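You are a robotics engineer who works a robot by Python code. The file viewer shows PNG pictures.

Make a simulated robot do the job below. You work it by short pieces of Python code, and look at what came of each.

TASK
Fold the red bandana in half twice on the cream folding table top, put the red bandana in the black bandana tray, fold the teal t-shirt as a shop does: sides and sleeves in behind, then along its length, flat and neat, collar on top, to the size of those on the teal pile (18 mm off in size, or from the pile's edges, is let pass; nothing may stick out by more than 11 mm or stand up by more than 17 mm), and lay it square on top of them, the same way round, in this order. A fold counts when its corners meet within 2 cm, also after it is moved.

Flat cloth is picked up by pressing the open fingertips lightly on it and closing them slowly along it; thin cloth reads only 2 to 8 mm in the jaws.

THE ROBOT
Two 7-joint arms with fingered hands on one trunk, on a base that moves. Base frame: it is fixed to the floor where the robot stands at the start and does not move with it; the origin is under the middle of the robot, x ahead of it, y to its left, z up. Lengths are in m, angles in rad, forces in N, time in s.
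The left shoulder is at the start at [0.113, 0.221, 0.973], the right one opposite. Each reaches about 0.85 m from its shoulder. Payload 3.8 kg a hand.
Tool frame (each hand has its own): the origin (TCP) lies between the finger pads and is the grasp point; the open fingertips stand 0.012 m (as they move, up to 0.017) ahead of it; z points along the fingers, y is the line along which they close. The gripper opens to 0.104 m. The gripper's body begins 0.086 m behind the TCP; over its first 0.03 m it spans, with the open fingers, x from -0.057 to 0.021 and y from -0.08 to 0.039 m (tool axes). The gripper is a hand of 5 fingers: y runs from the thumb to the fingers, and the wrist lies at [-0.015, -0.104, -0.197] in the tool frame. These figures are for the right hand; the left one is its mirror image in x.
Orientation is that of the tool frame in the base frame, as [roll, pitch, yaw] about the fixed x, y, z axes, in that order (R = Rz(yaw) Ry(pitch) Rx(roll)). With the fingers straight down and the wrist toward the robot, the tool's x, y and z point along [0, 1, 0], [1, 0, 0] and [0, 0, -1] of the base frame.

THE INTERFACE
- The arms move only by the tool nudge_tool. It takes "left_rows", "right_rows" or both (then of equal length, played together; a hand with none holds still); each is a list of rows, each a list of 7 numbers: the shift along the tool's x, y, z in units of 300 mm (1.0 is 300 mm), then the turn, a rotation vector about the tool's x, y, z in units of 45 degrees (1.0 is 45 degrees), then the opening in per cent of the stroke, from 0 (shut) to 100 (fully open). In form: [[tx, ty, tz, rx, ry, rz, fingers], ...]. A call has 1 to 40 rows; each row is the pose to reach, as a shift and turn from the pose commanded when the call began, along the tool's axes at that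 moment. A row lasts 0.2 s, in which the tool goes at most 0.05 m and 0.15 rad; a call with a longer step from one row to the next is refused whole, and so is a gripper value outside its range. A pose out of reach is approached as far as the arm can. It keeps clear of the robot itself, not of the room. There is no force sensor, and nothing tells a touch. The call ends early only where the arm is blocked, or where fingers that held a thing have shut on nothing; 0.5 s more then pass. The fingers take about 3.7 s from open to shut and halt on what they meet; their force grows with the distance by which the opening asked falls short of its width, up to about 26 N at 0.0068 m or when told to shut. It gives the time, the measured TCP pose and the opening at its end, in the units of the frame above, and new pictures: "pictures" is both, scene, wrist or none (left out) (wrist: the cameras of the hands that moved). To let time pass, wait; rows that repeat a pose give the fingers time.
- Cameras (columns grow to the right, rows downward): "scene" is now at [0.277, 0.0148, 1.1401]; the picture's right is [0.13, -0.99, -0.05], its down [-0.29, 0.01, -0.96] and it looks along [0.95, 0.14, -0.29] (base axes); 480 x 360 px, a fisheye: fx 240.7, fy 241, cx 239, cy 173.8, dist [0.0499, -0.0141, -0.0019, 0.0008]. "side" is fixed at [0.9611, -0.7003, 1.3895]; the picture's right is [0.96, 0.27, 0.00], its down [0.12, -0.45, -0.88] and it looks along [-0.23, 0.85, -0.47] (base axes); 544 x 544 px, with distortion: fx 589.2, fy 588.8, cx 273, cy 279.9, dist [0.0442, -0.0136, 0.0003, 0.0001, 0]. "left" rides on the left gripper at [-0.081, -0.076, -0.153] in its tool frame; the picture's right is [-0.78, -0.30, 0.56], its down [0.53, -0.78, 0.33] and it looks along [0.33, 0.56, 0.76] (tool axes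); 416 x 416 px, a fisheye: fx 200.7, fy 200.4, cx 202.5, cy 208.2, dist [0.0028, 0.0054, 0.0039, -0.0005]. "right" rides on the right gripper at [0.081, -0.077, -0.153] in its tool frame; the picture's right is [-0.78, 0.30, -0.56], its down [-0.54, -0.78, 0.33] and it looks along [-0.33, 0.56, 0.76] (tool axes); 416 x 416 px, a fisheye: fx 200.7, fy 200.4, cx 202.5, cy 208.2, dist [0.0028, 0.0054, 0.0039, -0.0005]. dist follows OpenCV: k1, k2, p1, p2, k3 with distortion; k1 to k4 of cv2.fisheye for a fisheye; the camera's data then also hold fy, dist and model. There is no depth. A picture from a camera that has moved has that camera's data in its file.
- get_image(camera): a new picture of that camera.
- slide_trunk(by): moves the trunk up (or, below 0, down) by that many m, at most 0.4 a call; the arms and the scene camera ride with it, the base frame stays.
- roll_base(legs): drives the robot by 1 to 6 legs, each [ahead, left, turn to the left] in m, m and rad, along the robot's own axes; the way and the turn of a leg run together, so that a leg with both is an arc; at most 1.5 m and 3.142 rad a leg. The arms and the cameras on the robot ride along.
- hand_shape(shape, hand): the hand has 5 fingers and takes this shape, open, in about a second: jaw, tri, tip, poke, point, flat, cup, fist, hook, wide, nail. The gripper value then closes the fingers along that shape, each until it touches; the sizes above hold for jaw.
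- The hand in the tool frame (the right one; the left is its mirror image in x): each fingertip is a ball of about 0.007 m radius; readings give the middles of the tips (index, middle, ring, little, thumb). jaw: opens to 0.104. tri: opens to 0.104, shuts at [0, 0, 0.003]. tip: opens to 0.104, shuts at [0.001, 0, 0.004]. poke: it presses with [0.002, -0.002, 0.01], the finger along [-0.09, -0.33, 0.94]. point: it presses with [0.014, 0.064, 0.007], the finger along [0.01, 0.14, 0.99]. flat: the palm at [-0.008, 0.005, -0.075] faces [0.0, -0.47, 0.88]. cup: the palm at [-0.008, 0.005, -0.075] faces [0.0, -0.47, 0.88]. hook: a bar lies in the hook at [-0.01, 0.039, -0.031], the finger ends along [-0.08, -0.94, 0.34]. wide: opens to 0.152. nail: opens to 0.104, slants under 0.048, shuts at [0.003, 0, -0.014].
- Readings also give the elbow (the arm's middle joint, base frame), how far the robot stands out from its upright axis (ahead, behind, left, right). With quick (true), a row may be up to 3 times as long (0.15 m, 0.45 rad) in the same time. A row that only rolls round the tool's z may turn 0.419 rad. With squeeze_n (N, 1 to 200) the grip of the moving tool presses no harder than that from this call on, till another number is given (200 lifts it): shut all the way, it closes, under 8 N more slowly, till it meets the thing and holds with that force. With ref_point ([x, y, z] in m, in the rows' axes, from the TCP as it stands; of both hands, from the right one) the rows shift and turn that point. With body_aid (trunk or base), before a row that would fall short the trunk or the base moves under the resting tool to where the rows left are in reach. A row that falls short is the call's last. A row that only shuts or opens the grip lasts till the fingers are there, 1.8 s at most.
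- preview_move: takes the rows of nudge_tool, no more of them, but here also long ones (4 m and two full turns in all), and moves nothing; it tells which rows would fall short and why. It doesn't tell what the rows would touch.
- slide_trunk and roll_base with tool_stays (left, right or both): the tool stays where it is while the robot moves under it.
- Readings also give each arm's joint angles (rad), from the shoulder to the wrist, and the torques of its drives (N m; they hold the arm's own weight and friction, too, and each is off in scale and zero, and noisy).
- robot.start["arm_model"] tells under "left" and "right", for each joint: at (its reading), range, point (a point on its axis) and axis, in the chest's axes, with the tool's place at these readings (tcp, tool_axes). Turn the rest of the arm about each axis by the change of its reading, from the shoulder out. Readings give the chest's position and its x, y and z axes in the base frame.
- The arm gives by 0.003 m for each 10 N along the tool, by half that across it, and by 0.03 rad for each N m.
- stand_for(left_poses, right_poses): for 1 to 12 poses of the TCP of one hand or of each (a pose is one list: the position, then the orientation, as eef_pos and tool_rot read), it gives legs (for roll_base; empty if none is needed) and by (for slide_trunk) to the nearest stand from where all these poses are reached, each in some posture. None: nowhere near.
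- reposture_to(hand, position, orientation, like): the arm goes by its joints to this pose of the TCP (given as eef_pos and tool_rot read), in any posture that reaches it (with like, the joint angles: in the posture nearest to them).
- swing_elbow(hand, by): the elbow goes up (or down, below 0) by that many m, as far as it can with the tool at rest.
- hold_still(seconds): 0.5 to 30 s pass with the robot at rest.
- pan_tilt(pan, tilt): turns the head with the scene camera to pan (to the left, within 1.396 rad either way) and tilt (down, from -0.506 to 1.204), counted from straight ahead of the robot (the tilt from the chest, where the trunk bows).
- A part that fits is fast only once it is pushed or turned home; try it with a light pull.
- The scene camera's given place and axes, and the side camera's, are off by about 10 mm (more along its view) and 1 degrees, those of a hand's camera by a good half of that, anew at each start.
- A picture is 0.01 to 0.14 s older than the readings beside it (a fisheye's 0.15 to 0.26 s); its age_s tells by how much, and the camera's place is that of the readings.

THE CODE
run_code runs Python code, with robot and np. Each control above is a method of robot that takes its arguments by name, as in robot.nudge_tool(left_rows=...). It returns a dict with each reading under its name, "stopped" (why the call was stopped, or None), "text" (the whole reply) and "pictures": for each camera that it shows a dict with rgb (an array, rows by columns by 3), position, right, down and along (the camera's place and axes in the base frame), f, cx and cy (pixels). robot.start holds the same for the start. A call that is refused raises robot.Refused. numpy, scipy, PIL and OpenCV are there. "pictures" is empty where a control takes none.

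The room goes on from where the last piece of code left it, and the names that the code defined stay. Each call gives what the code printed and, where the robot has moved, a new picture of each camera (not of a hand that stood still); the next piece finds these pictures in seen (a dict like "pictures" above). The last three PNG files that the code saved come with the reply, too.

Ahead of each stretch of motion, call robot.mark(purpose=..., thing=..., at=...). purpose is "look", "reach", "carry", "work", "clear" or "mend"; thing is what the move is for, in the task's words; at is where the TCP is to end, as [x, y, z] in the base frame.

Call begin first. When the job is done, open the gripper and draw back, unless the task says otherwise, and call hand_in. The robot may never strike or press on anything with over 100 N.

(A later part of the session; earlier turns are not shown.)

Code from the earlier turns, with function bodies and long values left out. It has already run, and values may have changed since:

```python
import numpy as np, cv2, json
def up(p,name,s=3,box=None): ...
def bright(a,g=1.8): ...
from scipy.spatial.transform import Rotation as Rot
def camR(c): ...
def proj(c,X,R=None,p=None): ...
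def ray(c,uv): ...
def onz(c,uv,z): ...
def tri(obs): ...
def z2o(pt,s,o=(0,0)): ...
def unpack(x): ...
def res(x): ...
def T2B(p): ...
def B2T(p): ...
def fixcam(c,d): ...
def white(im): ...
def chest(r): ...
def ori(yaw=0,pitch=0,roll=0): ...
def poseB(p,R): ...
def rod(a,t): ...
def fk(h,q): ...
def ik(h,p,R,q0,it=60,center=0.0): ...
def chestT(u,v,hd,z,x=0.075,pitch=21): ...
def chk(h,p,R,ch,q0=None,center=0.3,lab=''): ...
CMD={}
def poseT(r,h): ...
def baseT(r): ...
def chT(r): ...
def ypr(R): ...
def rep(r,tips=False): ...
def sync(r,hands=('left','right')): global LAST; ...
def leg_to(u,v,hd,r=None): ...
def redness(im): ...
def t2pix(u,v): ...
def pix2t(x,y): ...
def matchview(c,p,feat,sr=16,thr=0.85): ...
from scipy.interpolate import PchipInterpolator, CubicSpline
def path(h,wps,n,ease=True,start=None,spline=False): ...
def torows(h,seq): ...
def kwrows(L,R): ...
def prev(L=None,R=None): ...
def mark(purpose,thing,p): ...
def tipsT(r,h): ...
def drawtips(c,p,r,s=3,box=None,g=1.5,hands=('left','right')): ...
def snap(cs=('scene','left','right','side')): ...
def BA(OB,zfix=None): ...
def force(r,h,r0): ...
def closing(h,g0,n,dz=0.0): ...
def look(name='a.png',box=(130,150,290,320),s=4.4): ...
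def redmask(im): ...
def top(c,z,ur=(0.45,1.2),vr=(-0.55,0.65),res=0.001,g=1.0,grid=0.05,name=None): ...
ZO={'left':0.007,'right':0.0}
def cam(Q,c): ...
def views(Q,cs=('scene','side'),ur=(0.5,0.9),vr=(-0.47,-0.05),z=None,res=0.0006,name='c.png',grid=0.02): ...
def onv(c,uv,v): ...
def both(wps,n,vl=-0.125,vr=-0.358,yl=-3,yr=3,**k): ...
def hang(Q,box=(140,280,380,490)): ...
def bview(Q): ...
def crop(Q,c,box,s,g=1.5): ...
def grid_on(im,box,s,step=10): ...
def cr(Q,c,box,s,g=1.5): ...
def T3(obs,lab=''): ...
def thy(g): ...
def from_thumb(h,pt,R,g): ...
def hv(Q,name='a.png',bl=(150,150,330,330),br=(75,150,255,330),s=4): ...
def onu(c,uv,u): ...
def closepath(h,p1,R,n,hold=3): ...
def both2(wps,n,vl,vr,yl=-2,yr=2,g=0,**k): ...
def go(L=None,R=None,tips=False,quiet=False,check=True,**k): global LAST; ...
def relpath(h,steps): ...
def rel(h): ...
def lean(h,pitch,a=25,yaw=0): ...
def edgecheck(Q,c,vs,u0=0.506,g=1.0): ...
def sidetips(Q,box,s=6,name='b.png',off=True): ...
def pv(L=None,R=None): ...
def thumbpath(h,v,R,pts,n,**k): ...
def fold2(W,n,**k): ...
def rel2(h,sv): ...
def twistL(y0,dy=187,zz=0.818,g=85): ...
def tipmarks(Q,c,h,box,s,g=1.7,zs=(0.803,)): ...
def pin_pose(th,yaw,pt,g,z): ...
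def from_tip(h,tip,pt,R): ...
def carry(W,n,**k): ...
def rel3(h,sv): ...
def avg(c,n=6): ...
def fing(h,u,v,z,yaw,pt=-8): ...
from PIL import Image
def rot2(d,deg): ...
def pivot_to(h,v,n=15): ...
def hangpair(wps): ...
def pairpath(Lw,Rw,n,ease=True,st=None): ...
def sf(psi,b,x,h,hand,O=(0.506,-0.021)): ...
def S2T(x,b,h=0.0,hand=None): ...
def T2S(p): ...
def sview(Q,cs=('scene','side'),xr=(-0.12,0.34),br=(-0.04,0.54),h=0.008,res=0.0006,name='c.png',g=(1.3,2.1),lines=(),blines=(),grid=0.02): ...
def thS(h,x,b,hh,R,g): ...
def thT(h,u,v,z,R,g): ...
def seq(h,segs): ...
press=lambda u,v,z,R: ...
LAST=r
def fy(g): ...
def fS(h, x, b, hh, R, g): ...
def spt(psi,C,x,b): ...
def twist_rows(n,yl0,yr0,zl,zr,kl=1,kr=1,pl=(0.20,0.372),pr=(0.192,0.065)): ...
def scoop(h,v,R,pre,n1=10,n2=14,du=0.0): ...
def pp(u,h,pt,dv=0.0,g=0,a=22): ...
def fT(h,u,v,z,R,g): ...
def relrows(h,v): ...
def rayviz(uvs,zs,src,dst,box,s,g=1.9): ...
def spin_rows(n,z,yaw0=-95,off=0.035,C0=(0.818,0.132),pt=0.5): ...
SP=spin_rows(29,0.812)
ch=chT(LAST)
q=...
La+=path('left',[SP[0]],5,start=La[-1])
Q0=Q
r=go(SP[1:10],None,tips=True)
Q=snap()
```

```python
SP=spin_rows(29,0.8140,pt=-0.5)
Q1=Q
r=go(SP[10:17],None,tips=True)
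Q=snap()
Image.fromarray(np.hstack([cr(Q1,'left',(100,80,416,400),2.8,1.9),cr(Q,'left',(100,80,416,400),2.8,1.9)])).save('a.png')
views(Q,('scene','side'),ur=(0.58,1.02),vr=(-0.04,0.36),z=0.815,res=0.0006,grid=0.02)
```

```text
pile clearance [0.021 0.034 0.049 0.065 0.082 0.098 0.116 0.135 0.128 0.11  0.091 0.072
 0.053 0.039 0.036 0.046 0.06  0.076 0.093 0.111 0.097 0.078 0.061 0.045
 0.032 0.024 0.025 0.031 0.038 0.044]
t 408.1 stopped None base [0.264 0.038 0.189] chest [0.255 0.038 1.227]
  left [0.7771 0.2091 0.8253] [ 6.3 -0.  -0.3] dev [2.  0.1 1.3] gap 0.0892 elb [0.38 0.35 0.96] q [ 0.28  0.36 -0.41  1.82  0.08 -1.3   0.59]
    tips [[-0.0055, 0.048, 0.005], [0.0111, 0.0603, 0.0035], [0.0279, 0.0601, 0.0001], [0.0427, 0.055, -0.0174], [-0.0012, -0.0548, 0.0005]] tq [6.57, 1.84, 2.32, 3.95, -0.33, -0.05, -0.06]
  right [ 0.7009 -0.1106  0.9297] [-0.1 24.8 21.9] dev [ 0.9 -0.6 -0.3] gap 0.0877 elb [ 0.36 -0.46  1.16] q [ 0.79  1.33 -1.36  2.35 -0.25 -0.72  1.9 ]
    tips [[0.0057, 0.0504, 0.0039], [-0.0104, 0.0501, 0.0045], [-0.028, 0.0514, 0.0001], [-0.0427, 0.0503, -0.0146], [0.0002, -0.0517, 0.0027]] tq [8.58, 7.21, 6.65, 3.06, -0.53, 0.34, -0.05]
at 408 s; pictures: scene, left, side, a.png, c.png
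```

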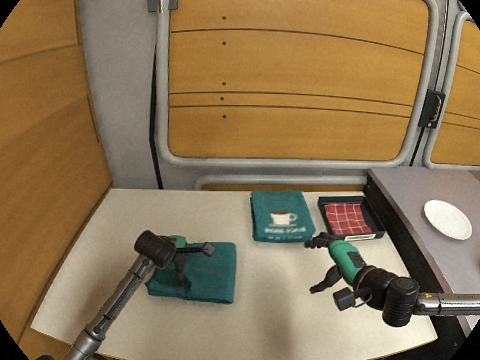

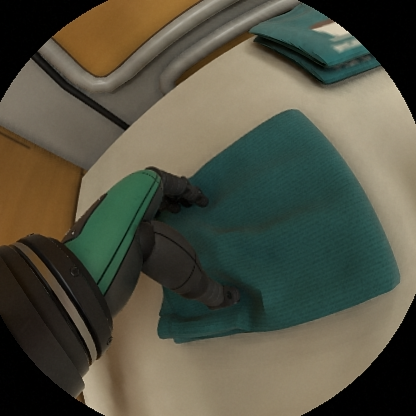

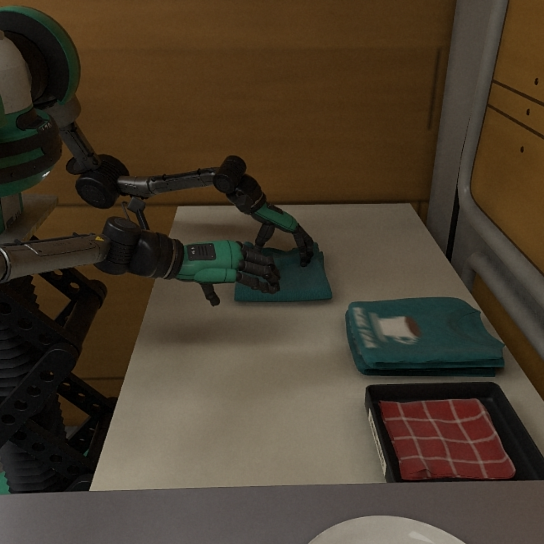

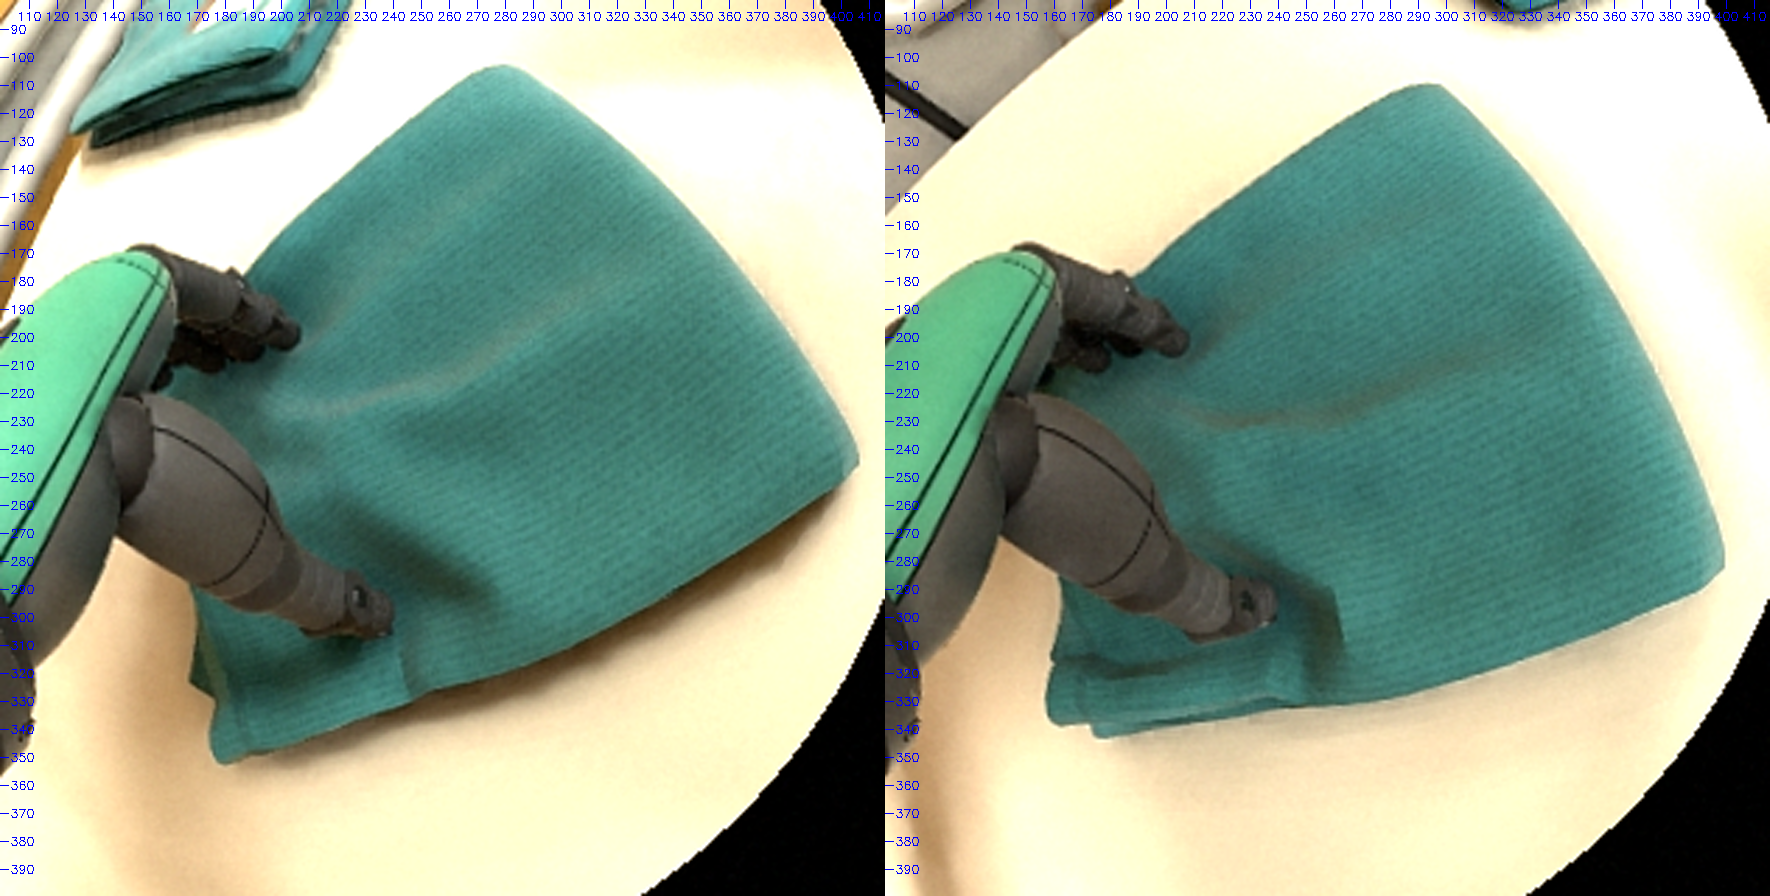

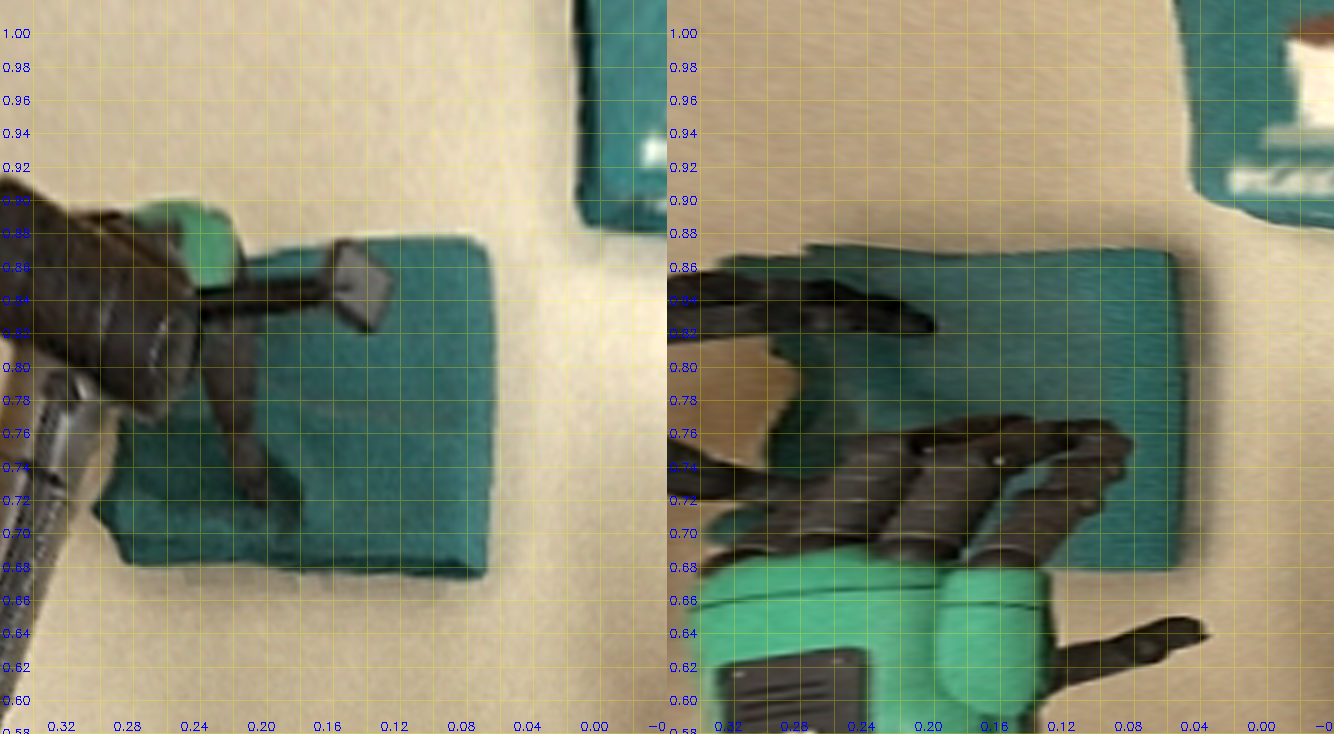

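```python
p0,R0,_=CMD['left']; f0=p0+R0@np.array([0.005,0.056,0.004])
y0=ypr(R0)[0]; print(y0)
R1=ori(y0-9,-0.5); p1=f0-R1@np.array([0.005,0.056,0.004])
L=path('left',[(p1,R1,100)],4); L+=path('left',[(p1+[0,0,0.02],R1,100),(p1+[-0.01,0.035,0.075],ori(y0-12,-6),100)],6,start=L[-1])
mark('mend','teal t-shirt',p1)
r=go(L,None,tips=True)
Q={c:avg(c,3) for c in ('scene','side','left','right')}
Image.fromarray(np.hstack([cr(Q,'left',(120,120,416,380),3.2,1.9),cr(Q,'right',(0,130,160,290),5.2,1.9)])).save('a.png')
views(Q,('scene','side'),ur=(0.62,0.94),vr=(0.0,0.36),z=0.815,res=0.0004,grid=0.02)
```

```text
6.411953289058232
t 411.1 stopped None base [0.264 0.038 0.189] chest [0.256 0.038 1.227]
  left [0.7653 0.2523 0.8989] [-5.5 -6.  -0.1] dev [ 1.3 -0.5 -0.1] gap 0.1026 elb [0.4  0.4  0.99] q [ 0.38  0.52 -0.29  1.92  0.45 -1.5   0.33]
    tips [[-0.0058, 0.0541, 0.0049], [0.0098, 0.0586, 0.0041], [0.0279, 0.0601, 0.0001], [0.0427, 0.055, -0.0174], [-0.0002, -0.0604, 0.002]] tq [8.53, 4.15, 4.02, 4.57, -0.11, 0.53, -0.03]
  right [ 0.7014 -0.1102  0.9294] [-0.1 24.8 21.9] dev [ 1.4 -0.2 -0.6] gap 0.0877 elb [ 0.36 -0.46  1.16] q [ 0.79  1.33 -1.36  2.35 -0.25 -0.72  1.9 ]
    tips [[0.0057, 0.0504, 0.0039], [-0.0104, 0.0501, 0.0045], [-0.028, 0.0514, 0.0001], [-0.0427, 0.0503, -0.0146], [0.0002, -0.0517, 0.0027]] tq [8.87, 7.03, 6.75, 3.62, -0.46, 0.28, -0.05]
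at 411 s; pictures: scene, left, side, a.png, c.png
```

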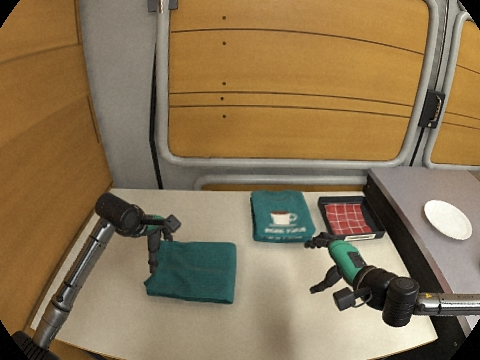

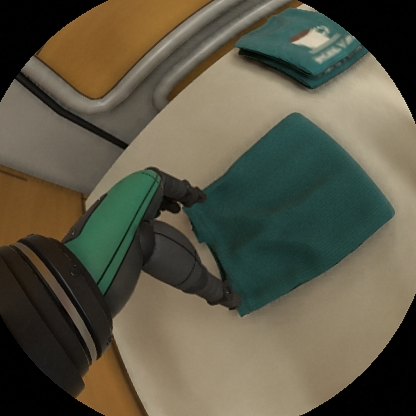

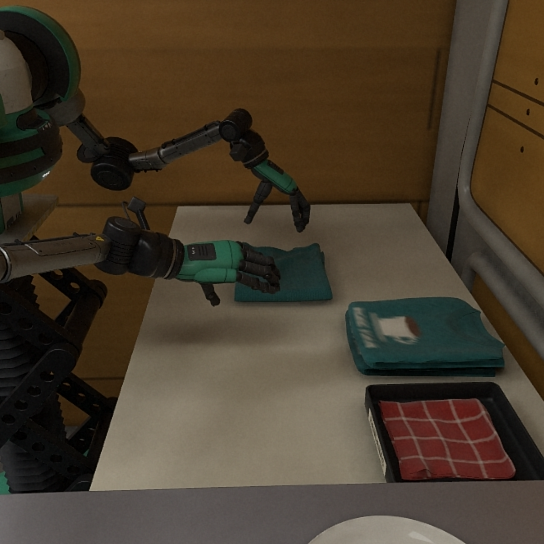

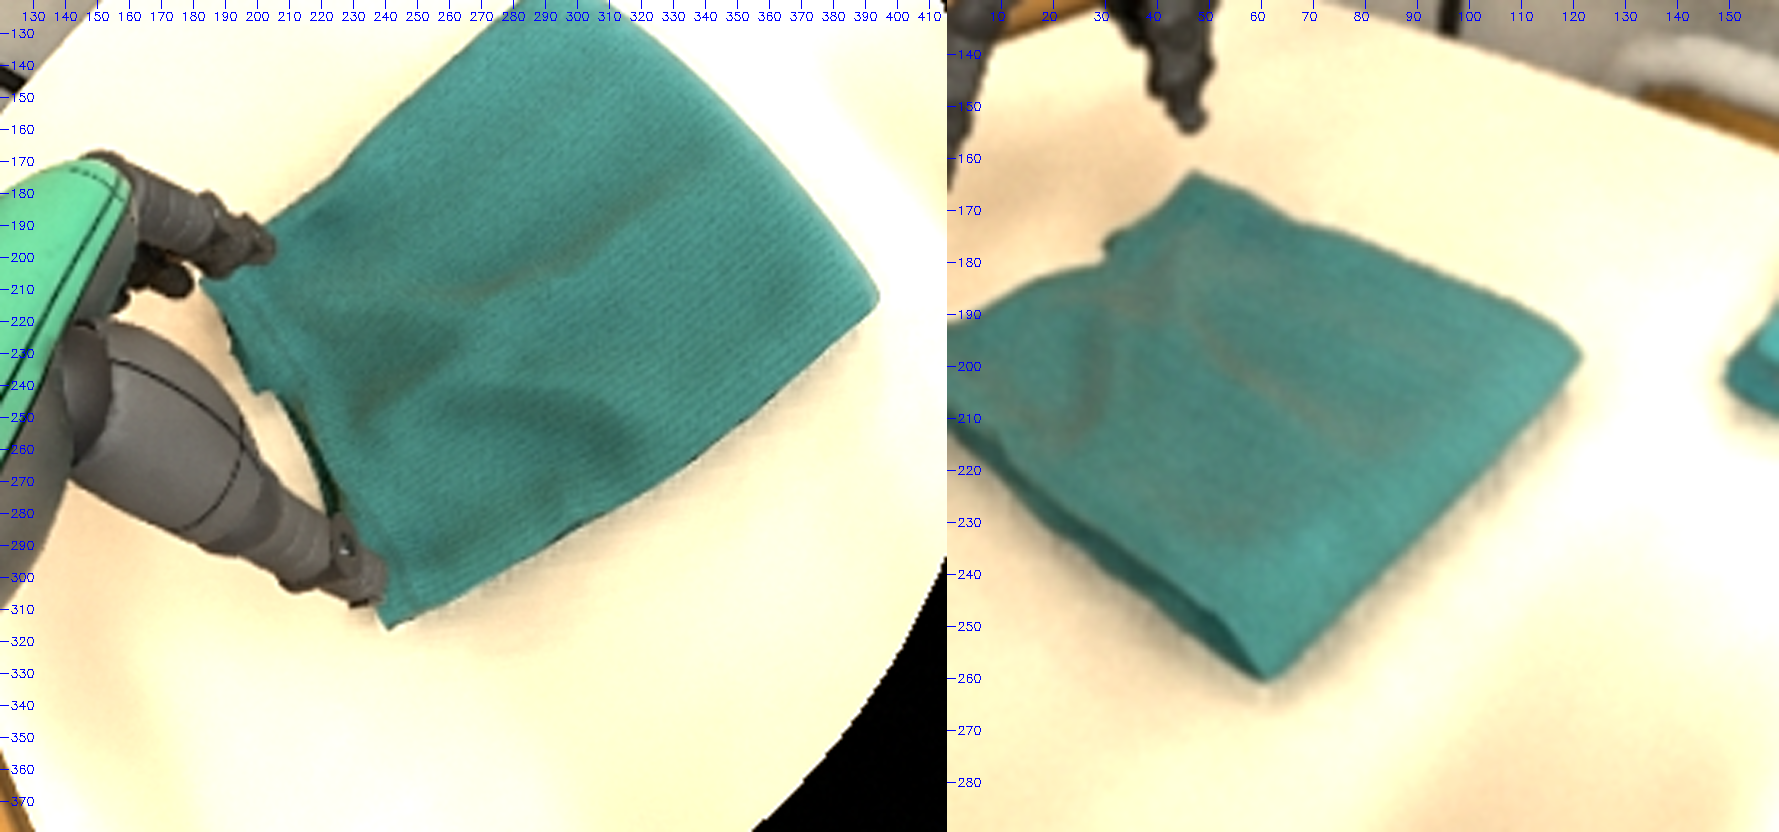

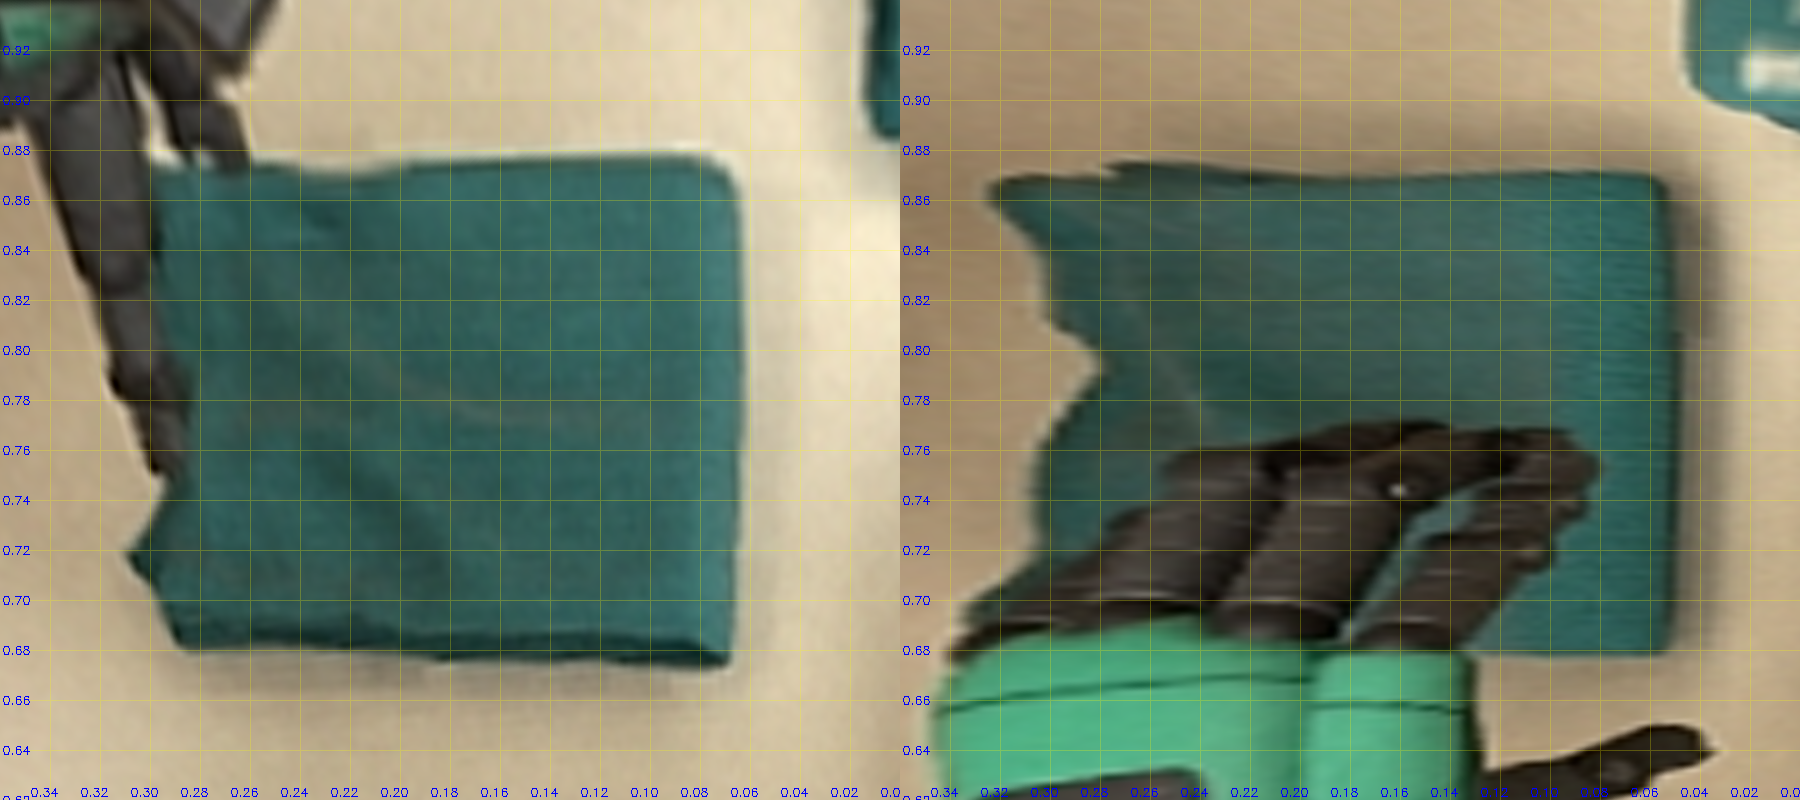

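```python
C0=np.array([0.7755,0.185]); dl=np.array([0.738,0.232])-C0; dr=np.array([0.815,0.095])-C0
def spin2(n,zl,zr,yl0=-88,yr0=-8,tot=91,Cf=(0.742,0.135),pt=-13,grow=0.0015):
    L=[];R_=[]; e=(dl-dr)/np.linalg.norm(dl-dr)
    for i in range(n+1):
        t=i/n; t=0.5*t+0.5*(3*t*t-2*t**3); th=tot*t; C=C0+(np.array(Cf)-C0)*t; g=grow*min(1,t*5)
        a=C+rot2(dl+e*g,th); b=C+rot2(dr-e*g,th)
        L.append(list(fing('left',a[0],a[1],zl,yl0+th,pt))); R_.append(list(fing('right',b[0],b[1],zr,yr0+th,pt)))
    return L,R_
L,R_=spin2(18,0.812,0.809)
ch=chT(LAST); q=LAST['left_joint angles']
for i in (0,6,12,18): q=chk('left',L[i][0],L[i][1],ch,q)
q=LAST['right_joint angles']
for i in (0,6,12,18): q=chk('right',R_[i][0],R_[i][1],ch,q)
La=path('left',[(L[0][0]+[0,0,0.04],L[0][1],100)],14); La+=path('left',[L[0]],5,start=La[-1])
Ra=path('right',[(R_[0][0]+[0,-0.03,0.07],R_[0][1],100),(R_[0][0]+[0,0,0.04],R_[0][1],100)],14); Ra+=path('right',[R_[0]],5,start=Ra[-1])
print(robot.preview_move(**kwrows(La+L[1:],Ra+R_[1:]))['text'][:600])
```

```text
l [0.73 0.29 0.84] err 0.000 q [ 0.65  0.83 -0.69  1.56  1.35 -1.41 -1.13] marg 0.60 j6 elb [0.43 0.46 1.06]
 l [0.67 0.24 0.84] err 0.000 q [ 0.5   0.98 -0.74  1.93  1.15 -1.17 -0.4 ] marg 0.59 j4 elb [0.39 0.49 1.07]
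 l [0.64 0.15 0.84] err 0.000 q [ 0.5   0.82 -0.92  2.15  0.59 -1.34  0.63] marg 0.36 j4 elb [0.4  0.46 1.04]
 l [0.64 0.08 0.84] err 0.000 q [ 0.67  0.58 -1.15  2.06  0.39 -1.61  1.25] marg 0.40 j6 elb [0.45 0.4  1.02]
 r [0.76 0.11 0.83] err 0.000 q [ 1.16  0.11 -1.49  1.29  0.69 -1.37  1.39] marg 0.51 j2 elb [ 0.56 -0.18  1.09]
 r [0.79 0.1  0.83] err 0.000 q [ 1.21  0.18 -1.51  1.25  0.86 -1.12  0.85] marg 0.58 j2 elb [ 0.56 -0.21  1.1 ]
 r [0.81 0.11 0.83] err 0.000 q [ 1.24  0.09 -1.48  0.96  1.26 -0.97 -0.11] marg 0.50 j2 elb [ 0.57 -0.18  1.11]
 r [0.81 0.12 0.83] err 0.000 q [ 1.26 -0.1  -1.43  0.6   1.52 -1.06 -0.85] marg 0.30 j2 elb [ 0.56 -0.12  1.12]
every row is in reach
left fingertips at the last pose, as now bent (base frame): [[0.638, 0.277, 0.819], [0.637, 0.294, 0.818], [0.633, 0.312, 0.822], [0.628, 0.326, 0.84], [0.532, 0.245, 0.847]]
right fingertips at the last pose, as now bent (base frame): [[0.73, 0.401, 0.81], [0.747, 0.404, 0.81], [0.763, 0.409, 0.814], [0.778, 0.414, 0.829], [0.753, 0.304, 0.834]]
at 411 s; pictures: scene, side
```

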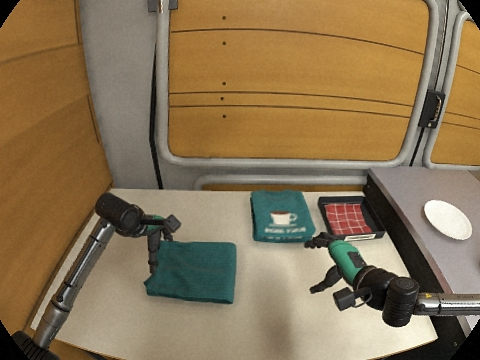

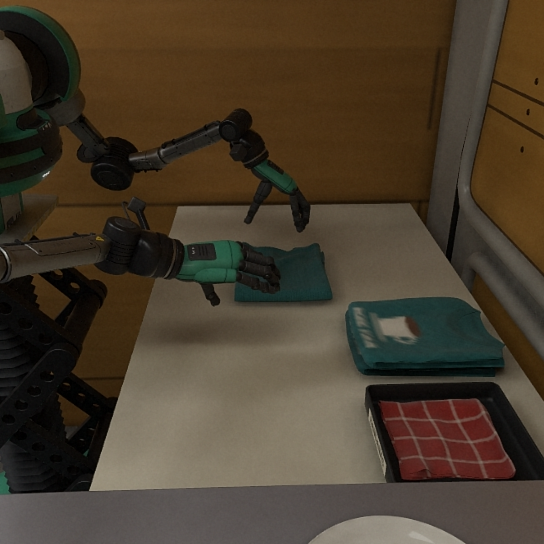

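```python
mark('reach','teal t-shirt',La[-1][0])
r=go(La,Ra,tips=True)
for h in ('left','right'): print(h,(tipsT(r,h)-np.array([0,0,ZO[h]])).round(4))
Q=snap(); Q0=Q
hv(Q,bl=(100,80,416,400),br=(0,80,316,400),s=2.8)
views(Q,('scene','side'),ur=(0.62,0.94),vr=(0.0,0.36),z=0.815,res=0.0004,grid=0.02)
```

```text
t 415.4 stopped None base [0.264 0.038 0.189] chest [0.254 0.038 1.228]
  left [0.7259 0.287  0.8372] [-88.  -12.7  -0.1] dev [ 0.9 -1.2  1. ] gap 0.1021 elb [0.42 0.43 1.03] q [ 0.53  0.68 -0.45  1.55  1.18 -1.56 -1.18]
    tips [[-0.0056, 0.0549, 0.0041], [0.011, 0.0583, 0.0035], [0.027, 0.0604, -0.0001], [0.0427, 0.055, -0.0174], [-0.0002, -0.0604, 0.002]] tq [7.4, 6.4, 4.42, 3.57, 0.29, 0.15, -0.07]
  right [0.7619 0.1144 0.8302] [ -8.2 -12.2  -0. ] dev [1.5 0.7 4. ] gap 0.0969 elb [ 0.55 -0.18  1.09] q [ 1.13  0.1  -1.46  1.29  0.65 -1.39  1.38]
    tips [[0.0054, 0.0581, 0.003], [-0.0114, 0.0576, 0.0038], [-0.0279, 0.0595, -0.0004], [-0.043, 0.0568, -0.0197], [-0.0004, -0.0588, 0.0023]] tq [12.48, -1.47, 3.53, 2.45, 0.31, 0.47, -0.03]
left [[0.7222 0.2342 0.8141]
 [0.7389 0.2313 0.814 ]
 [0.755  0.229  0.817 ]
 [0.7706 0.2311 0.835 ]
 [0.7237 0.3463 0.8415]]
right [[0.8183 0.1117 0.815 ]
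 [0.8152 0.0952 0.8143]
 [0.8156 0.0785 0.818 ]
 [0.8149 0.0633 0.8375]
 [0.7045 0.1223 0.8404]]
at 416 s; pictures: scene, right, left, side, a.png, c.png
```

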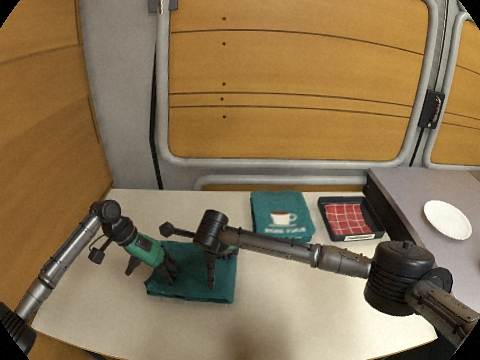

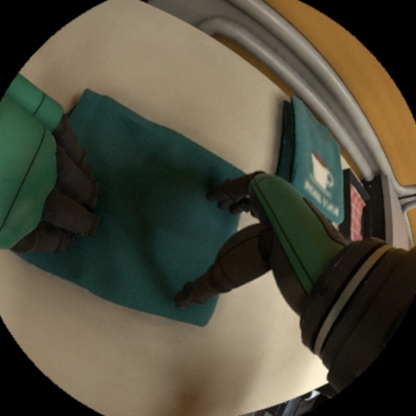

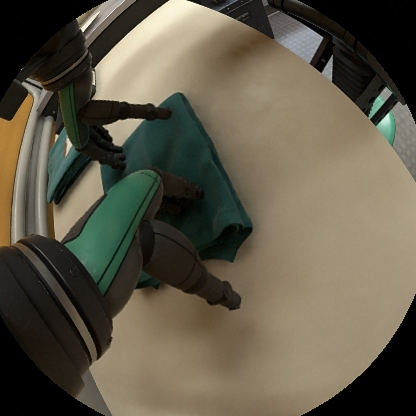

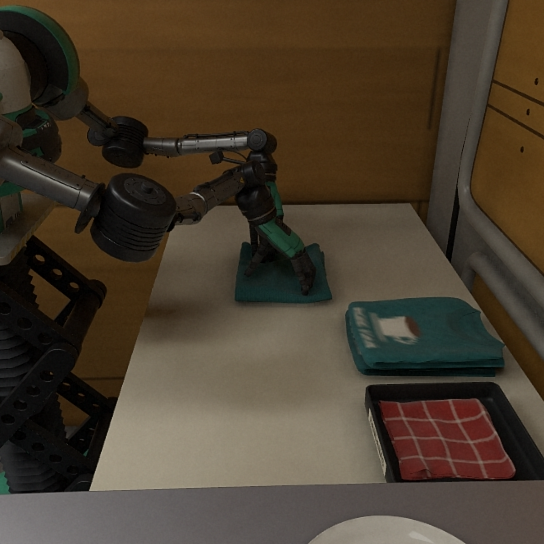

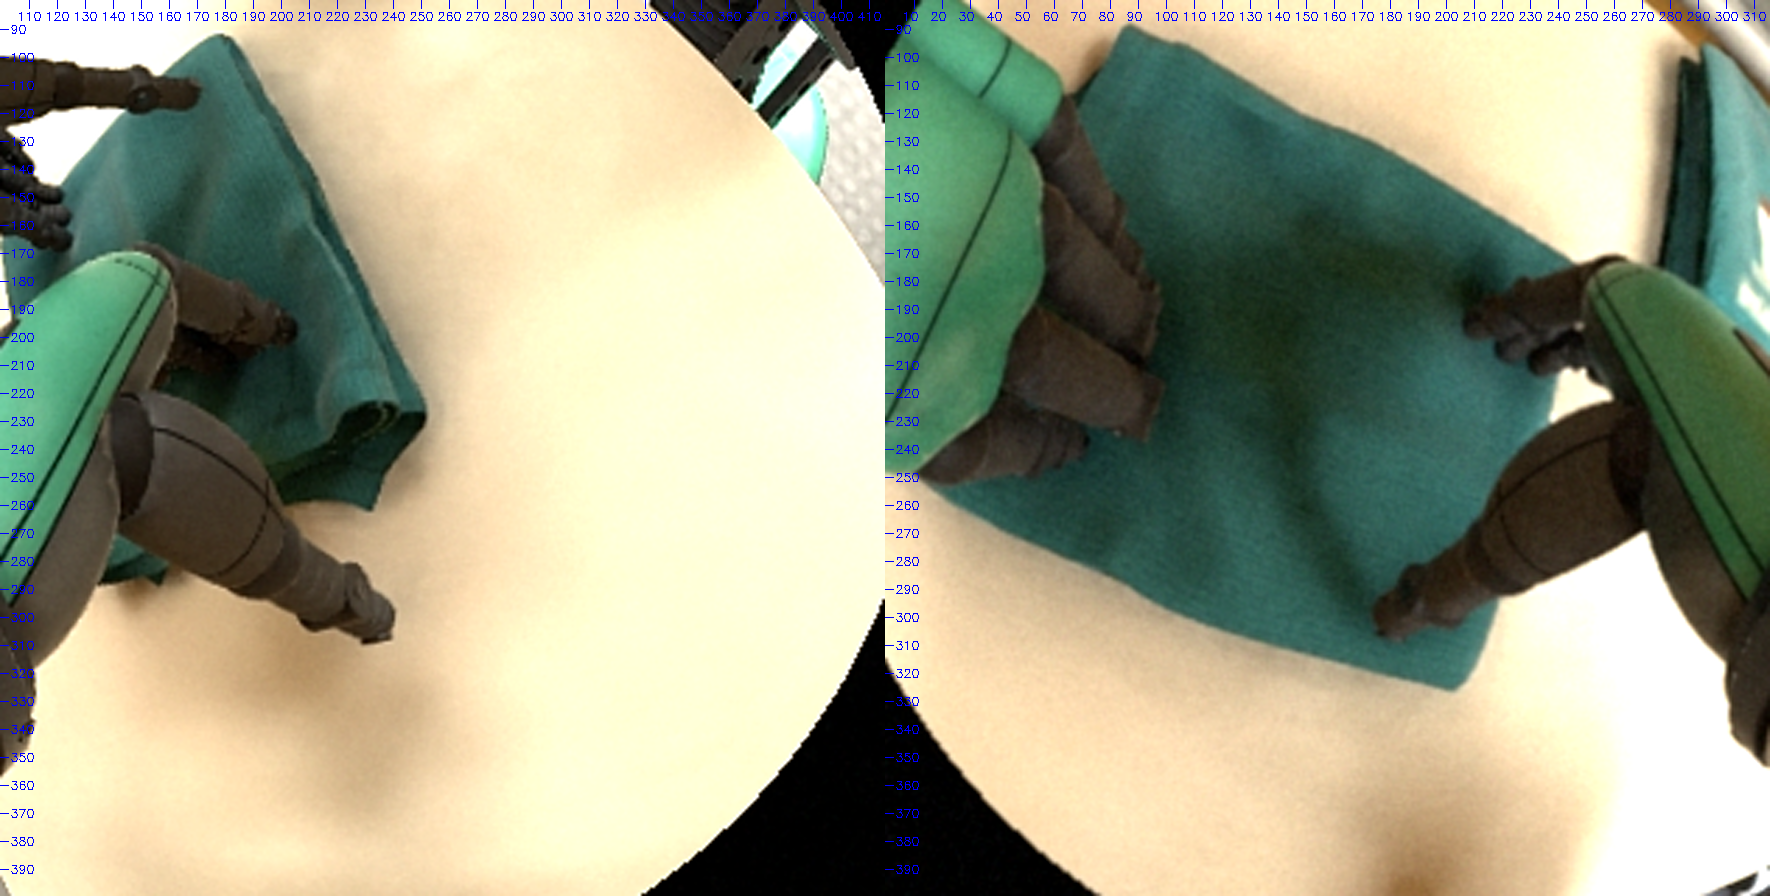

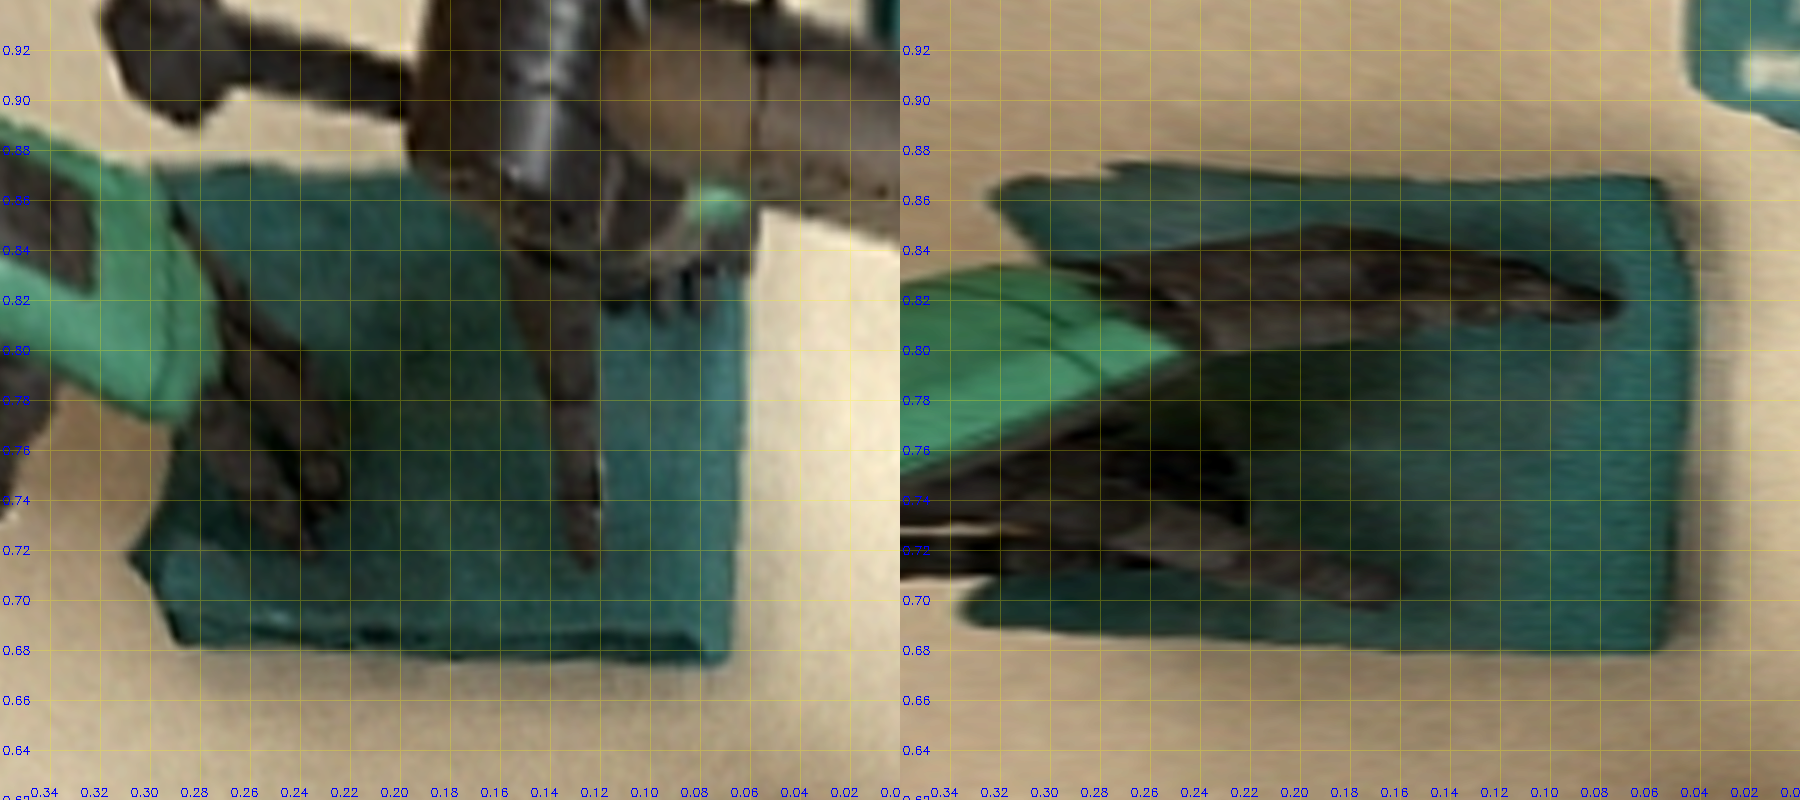

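```python
L,R_=spin2(20,0.8108,0.8110)
mark('work','teal t-shirt',L[-1][0])
r=go(L[:11],R_[:11],tips=True)
Q=snap()
hv(Q,bl=(100,80,416,400),br=(0,80,316,400),s=2.8)
views(Q,('scene','side'),ur=(0.58,0.94),vr=(-0.02,0.36),z=0.815,res=0.00042,grid=0.02)
```

```text
t 418.7 stopped None base [0.264 0.038 0.189] chest [0.255 0.038 1.227]
  left [0.6498 0.1966 0.8361] [-42.5 -12.7   0.3] dev [ 1.4 -0.1  1.1] gap 0.1009 elb [0.35 0.42 0.99] q [ 0.17  0.64 -0.41  2.09  0.69 -1.42 -0.11]
    tips [[-0.0063, 0.0584, 0.0037], [0.0104, 0.0601, 0.0026], [0.027, 0.059, -0.0003], [0.0427, 0.055, -0.0174], [-0.0002, -0.0604, 0.002]] tq [4.79, 3.49, 2.81, 4.06, 0.33, 0.06, -0.03]
  right [0.8021 0.0998 0.8306] [ 37.2 -12.4   0. ] dev [1.7 0.9 2.4] gap 0.1009 elb [ 0.56 -0.2   1.1 ] q [ 1.2   0.16 -1.45  1.14  1.   -1.03  0.38]
    tips [[0.0055, 0.0486, 0.0056], [-0.0116, 0.0582, 0.0044], [-0.0265, 0.0601, -0.0002], [-0.043, 0.0568, -0.0197], [-0.0004, -0.0588, 0.0023]] tq [14.86, -2.15, 4.76, 1.86, 0.17, 0.61, -0.08]
at 419 s; pictures: scene, right, left, side, a.png, c.png
```

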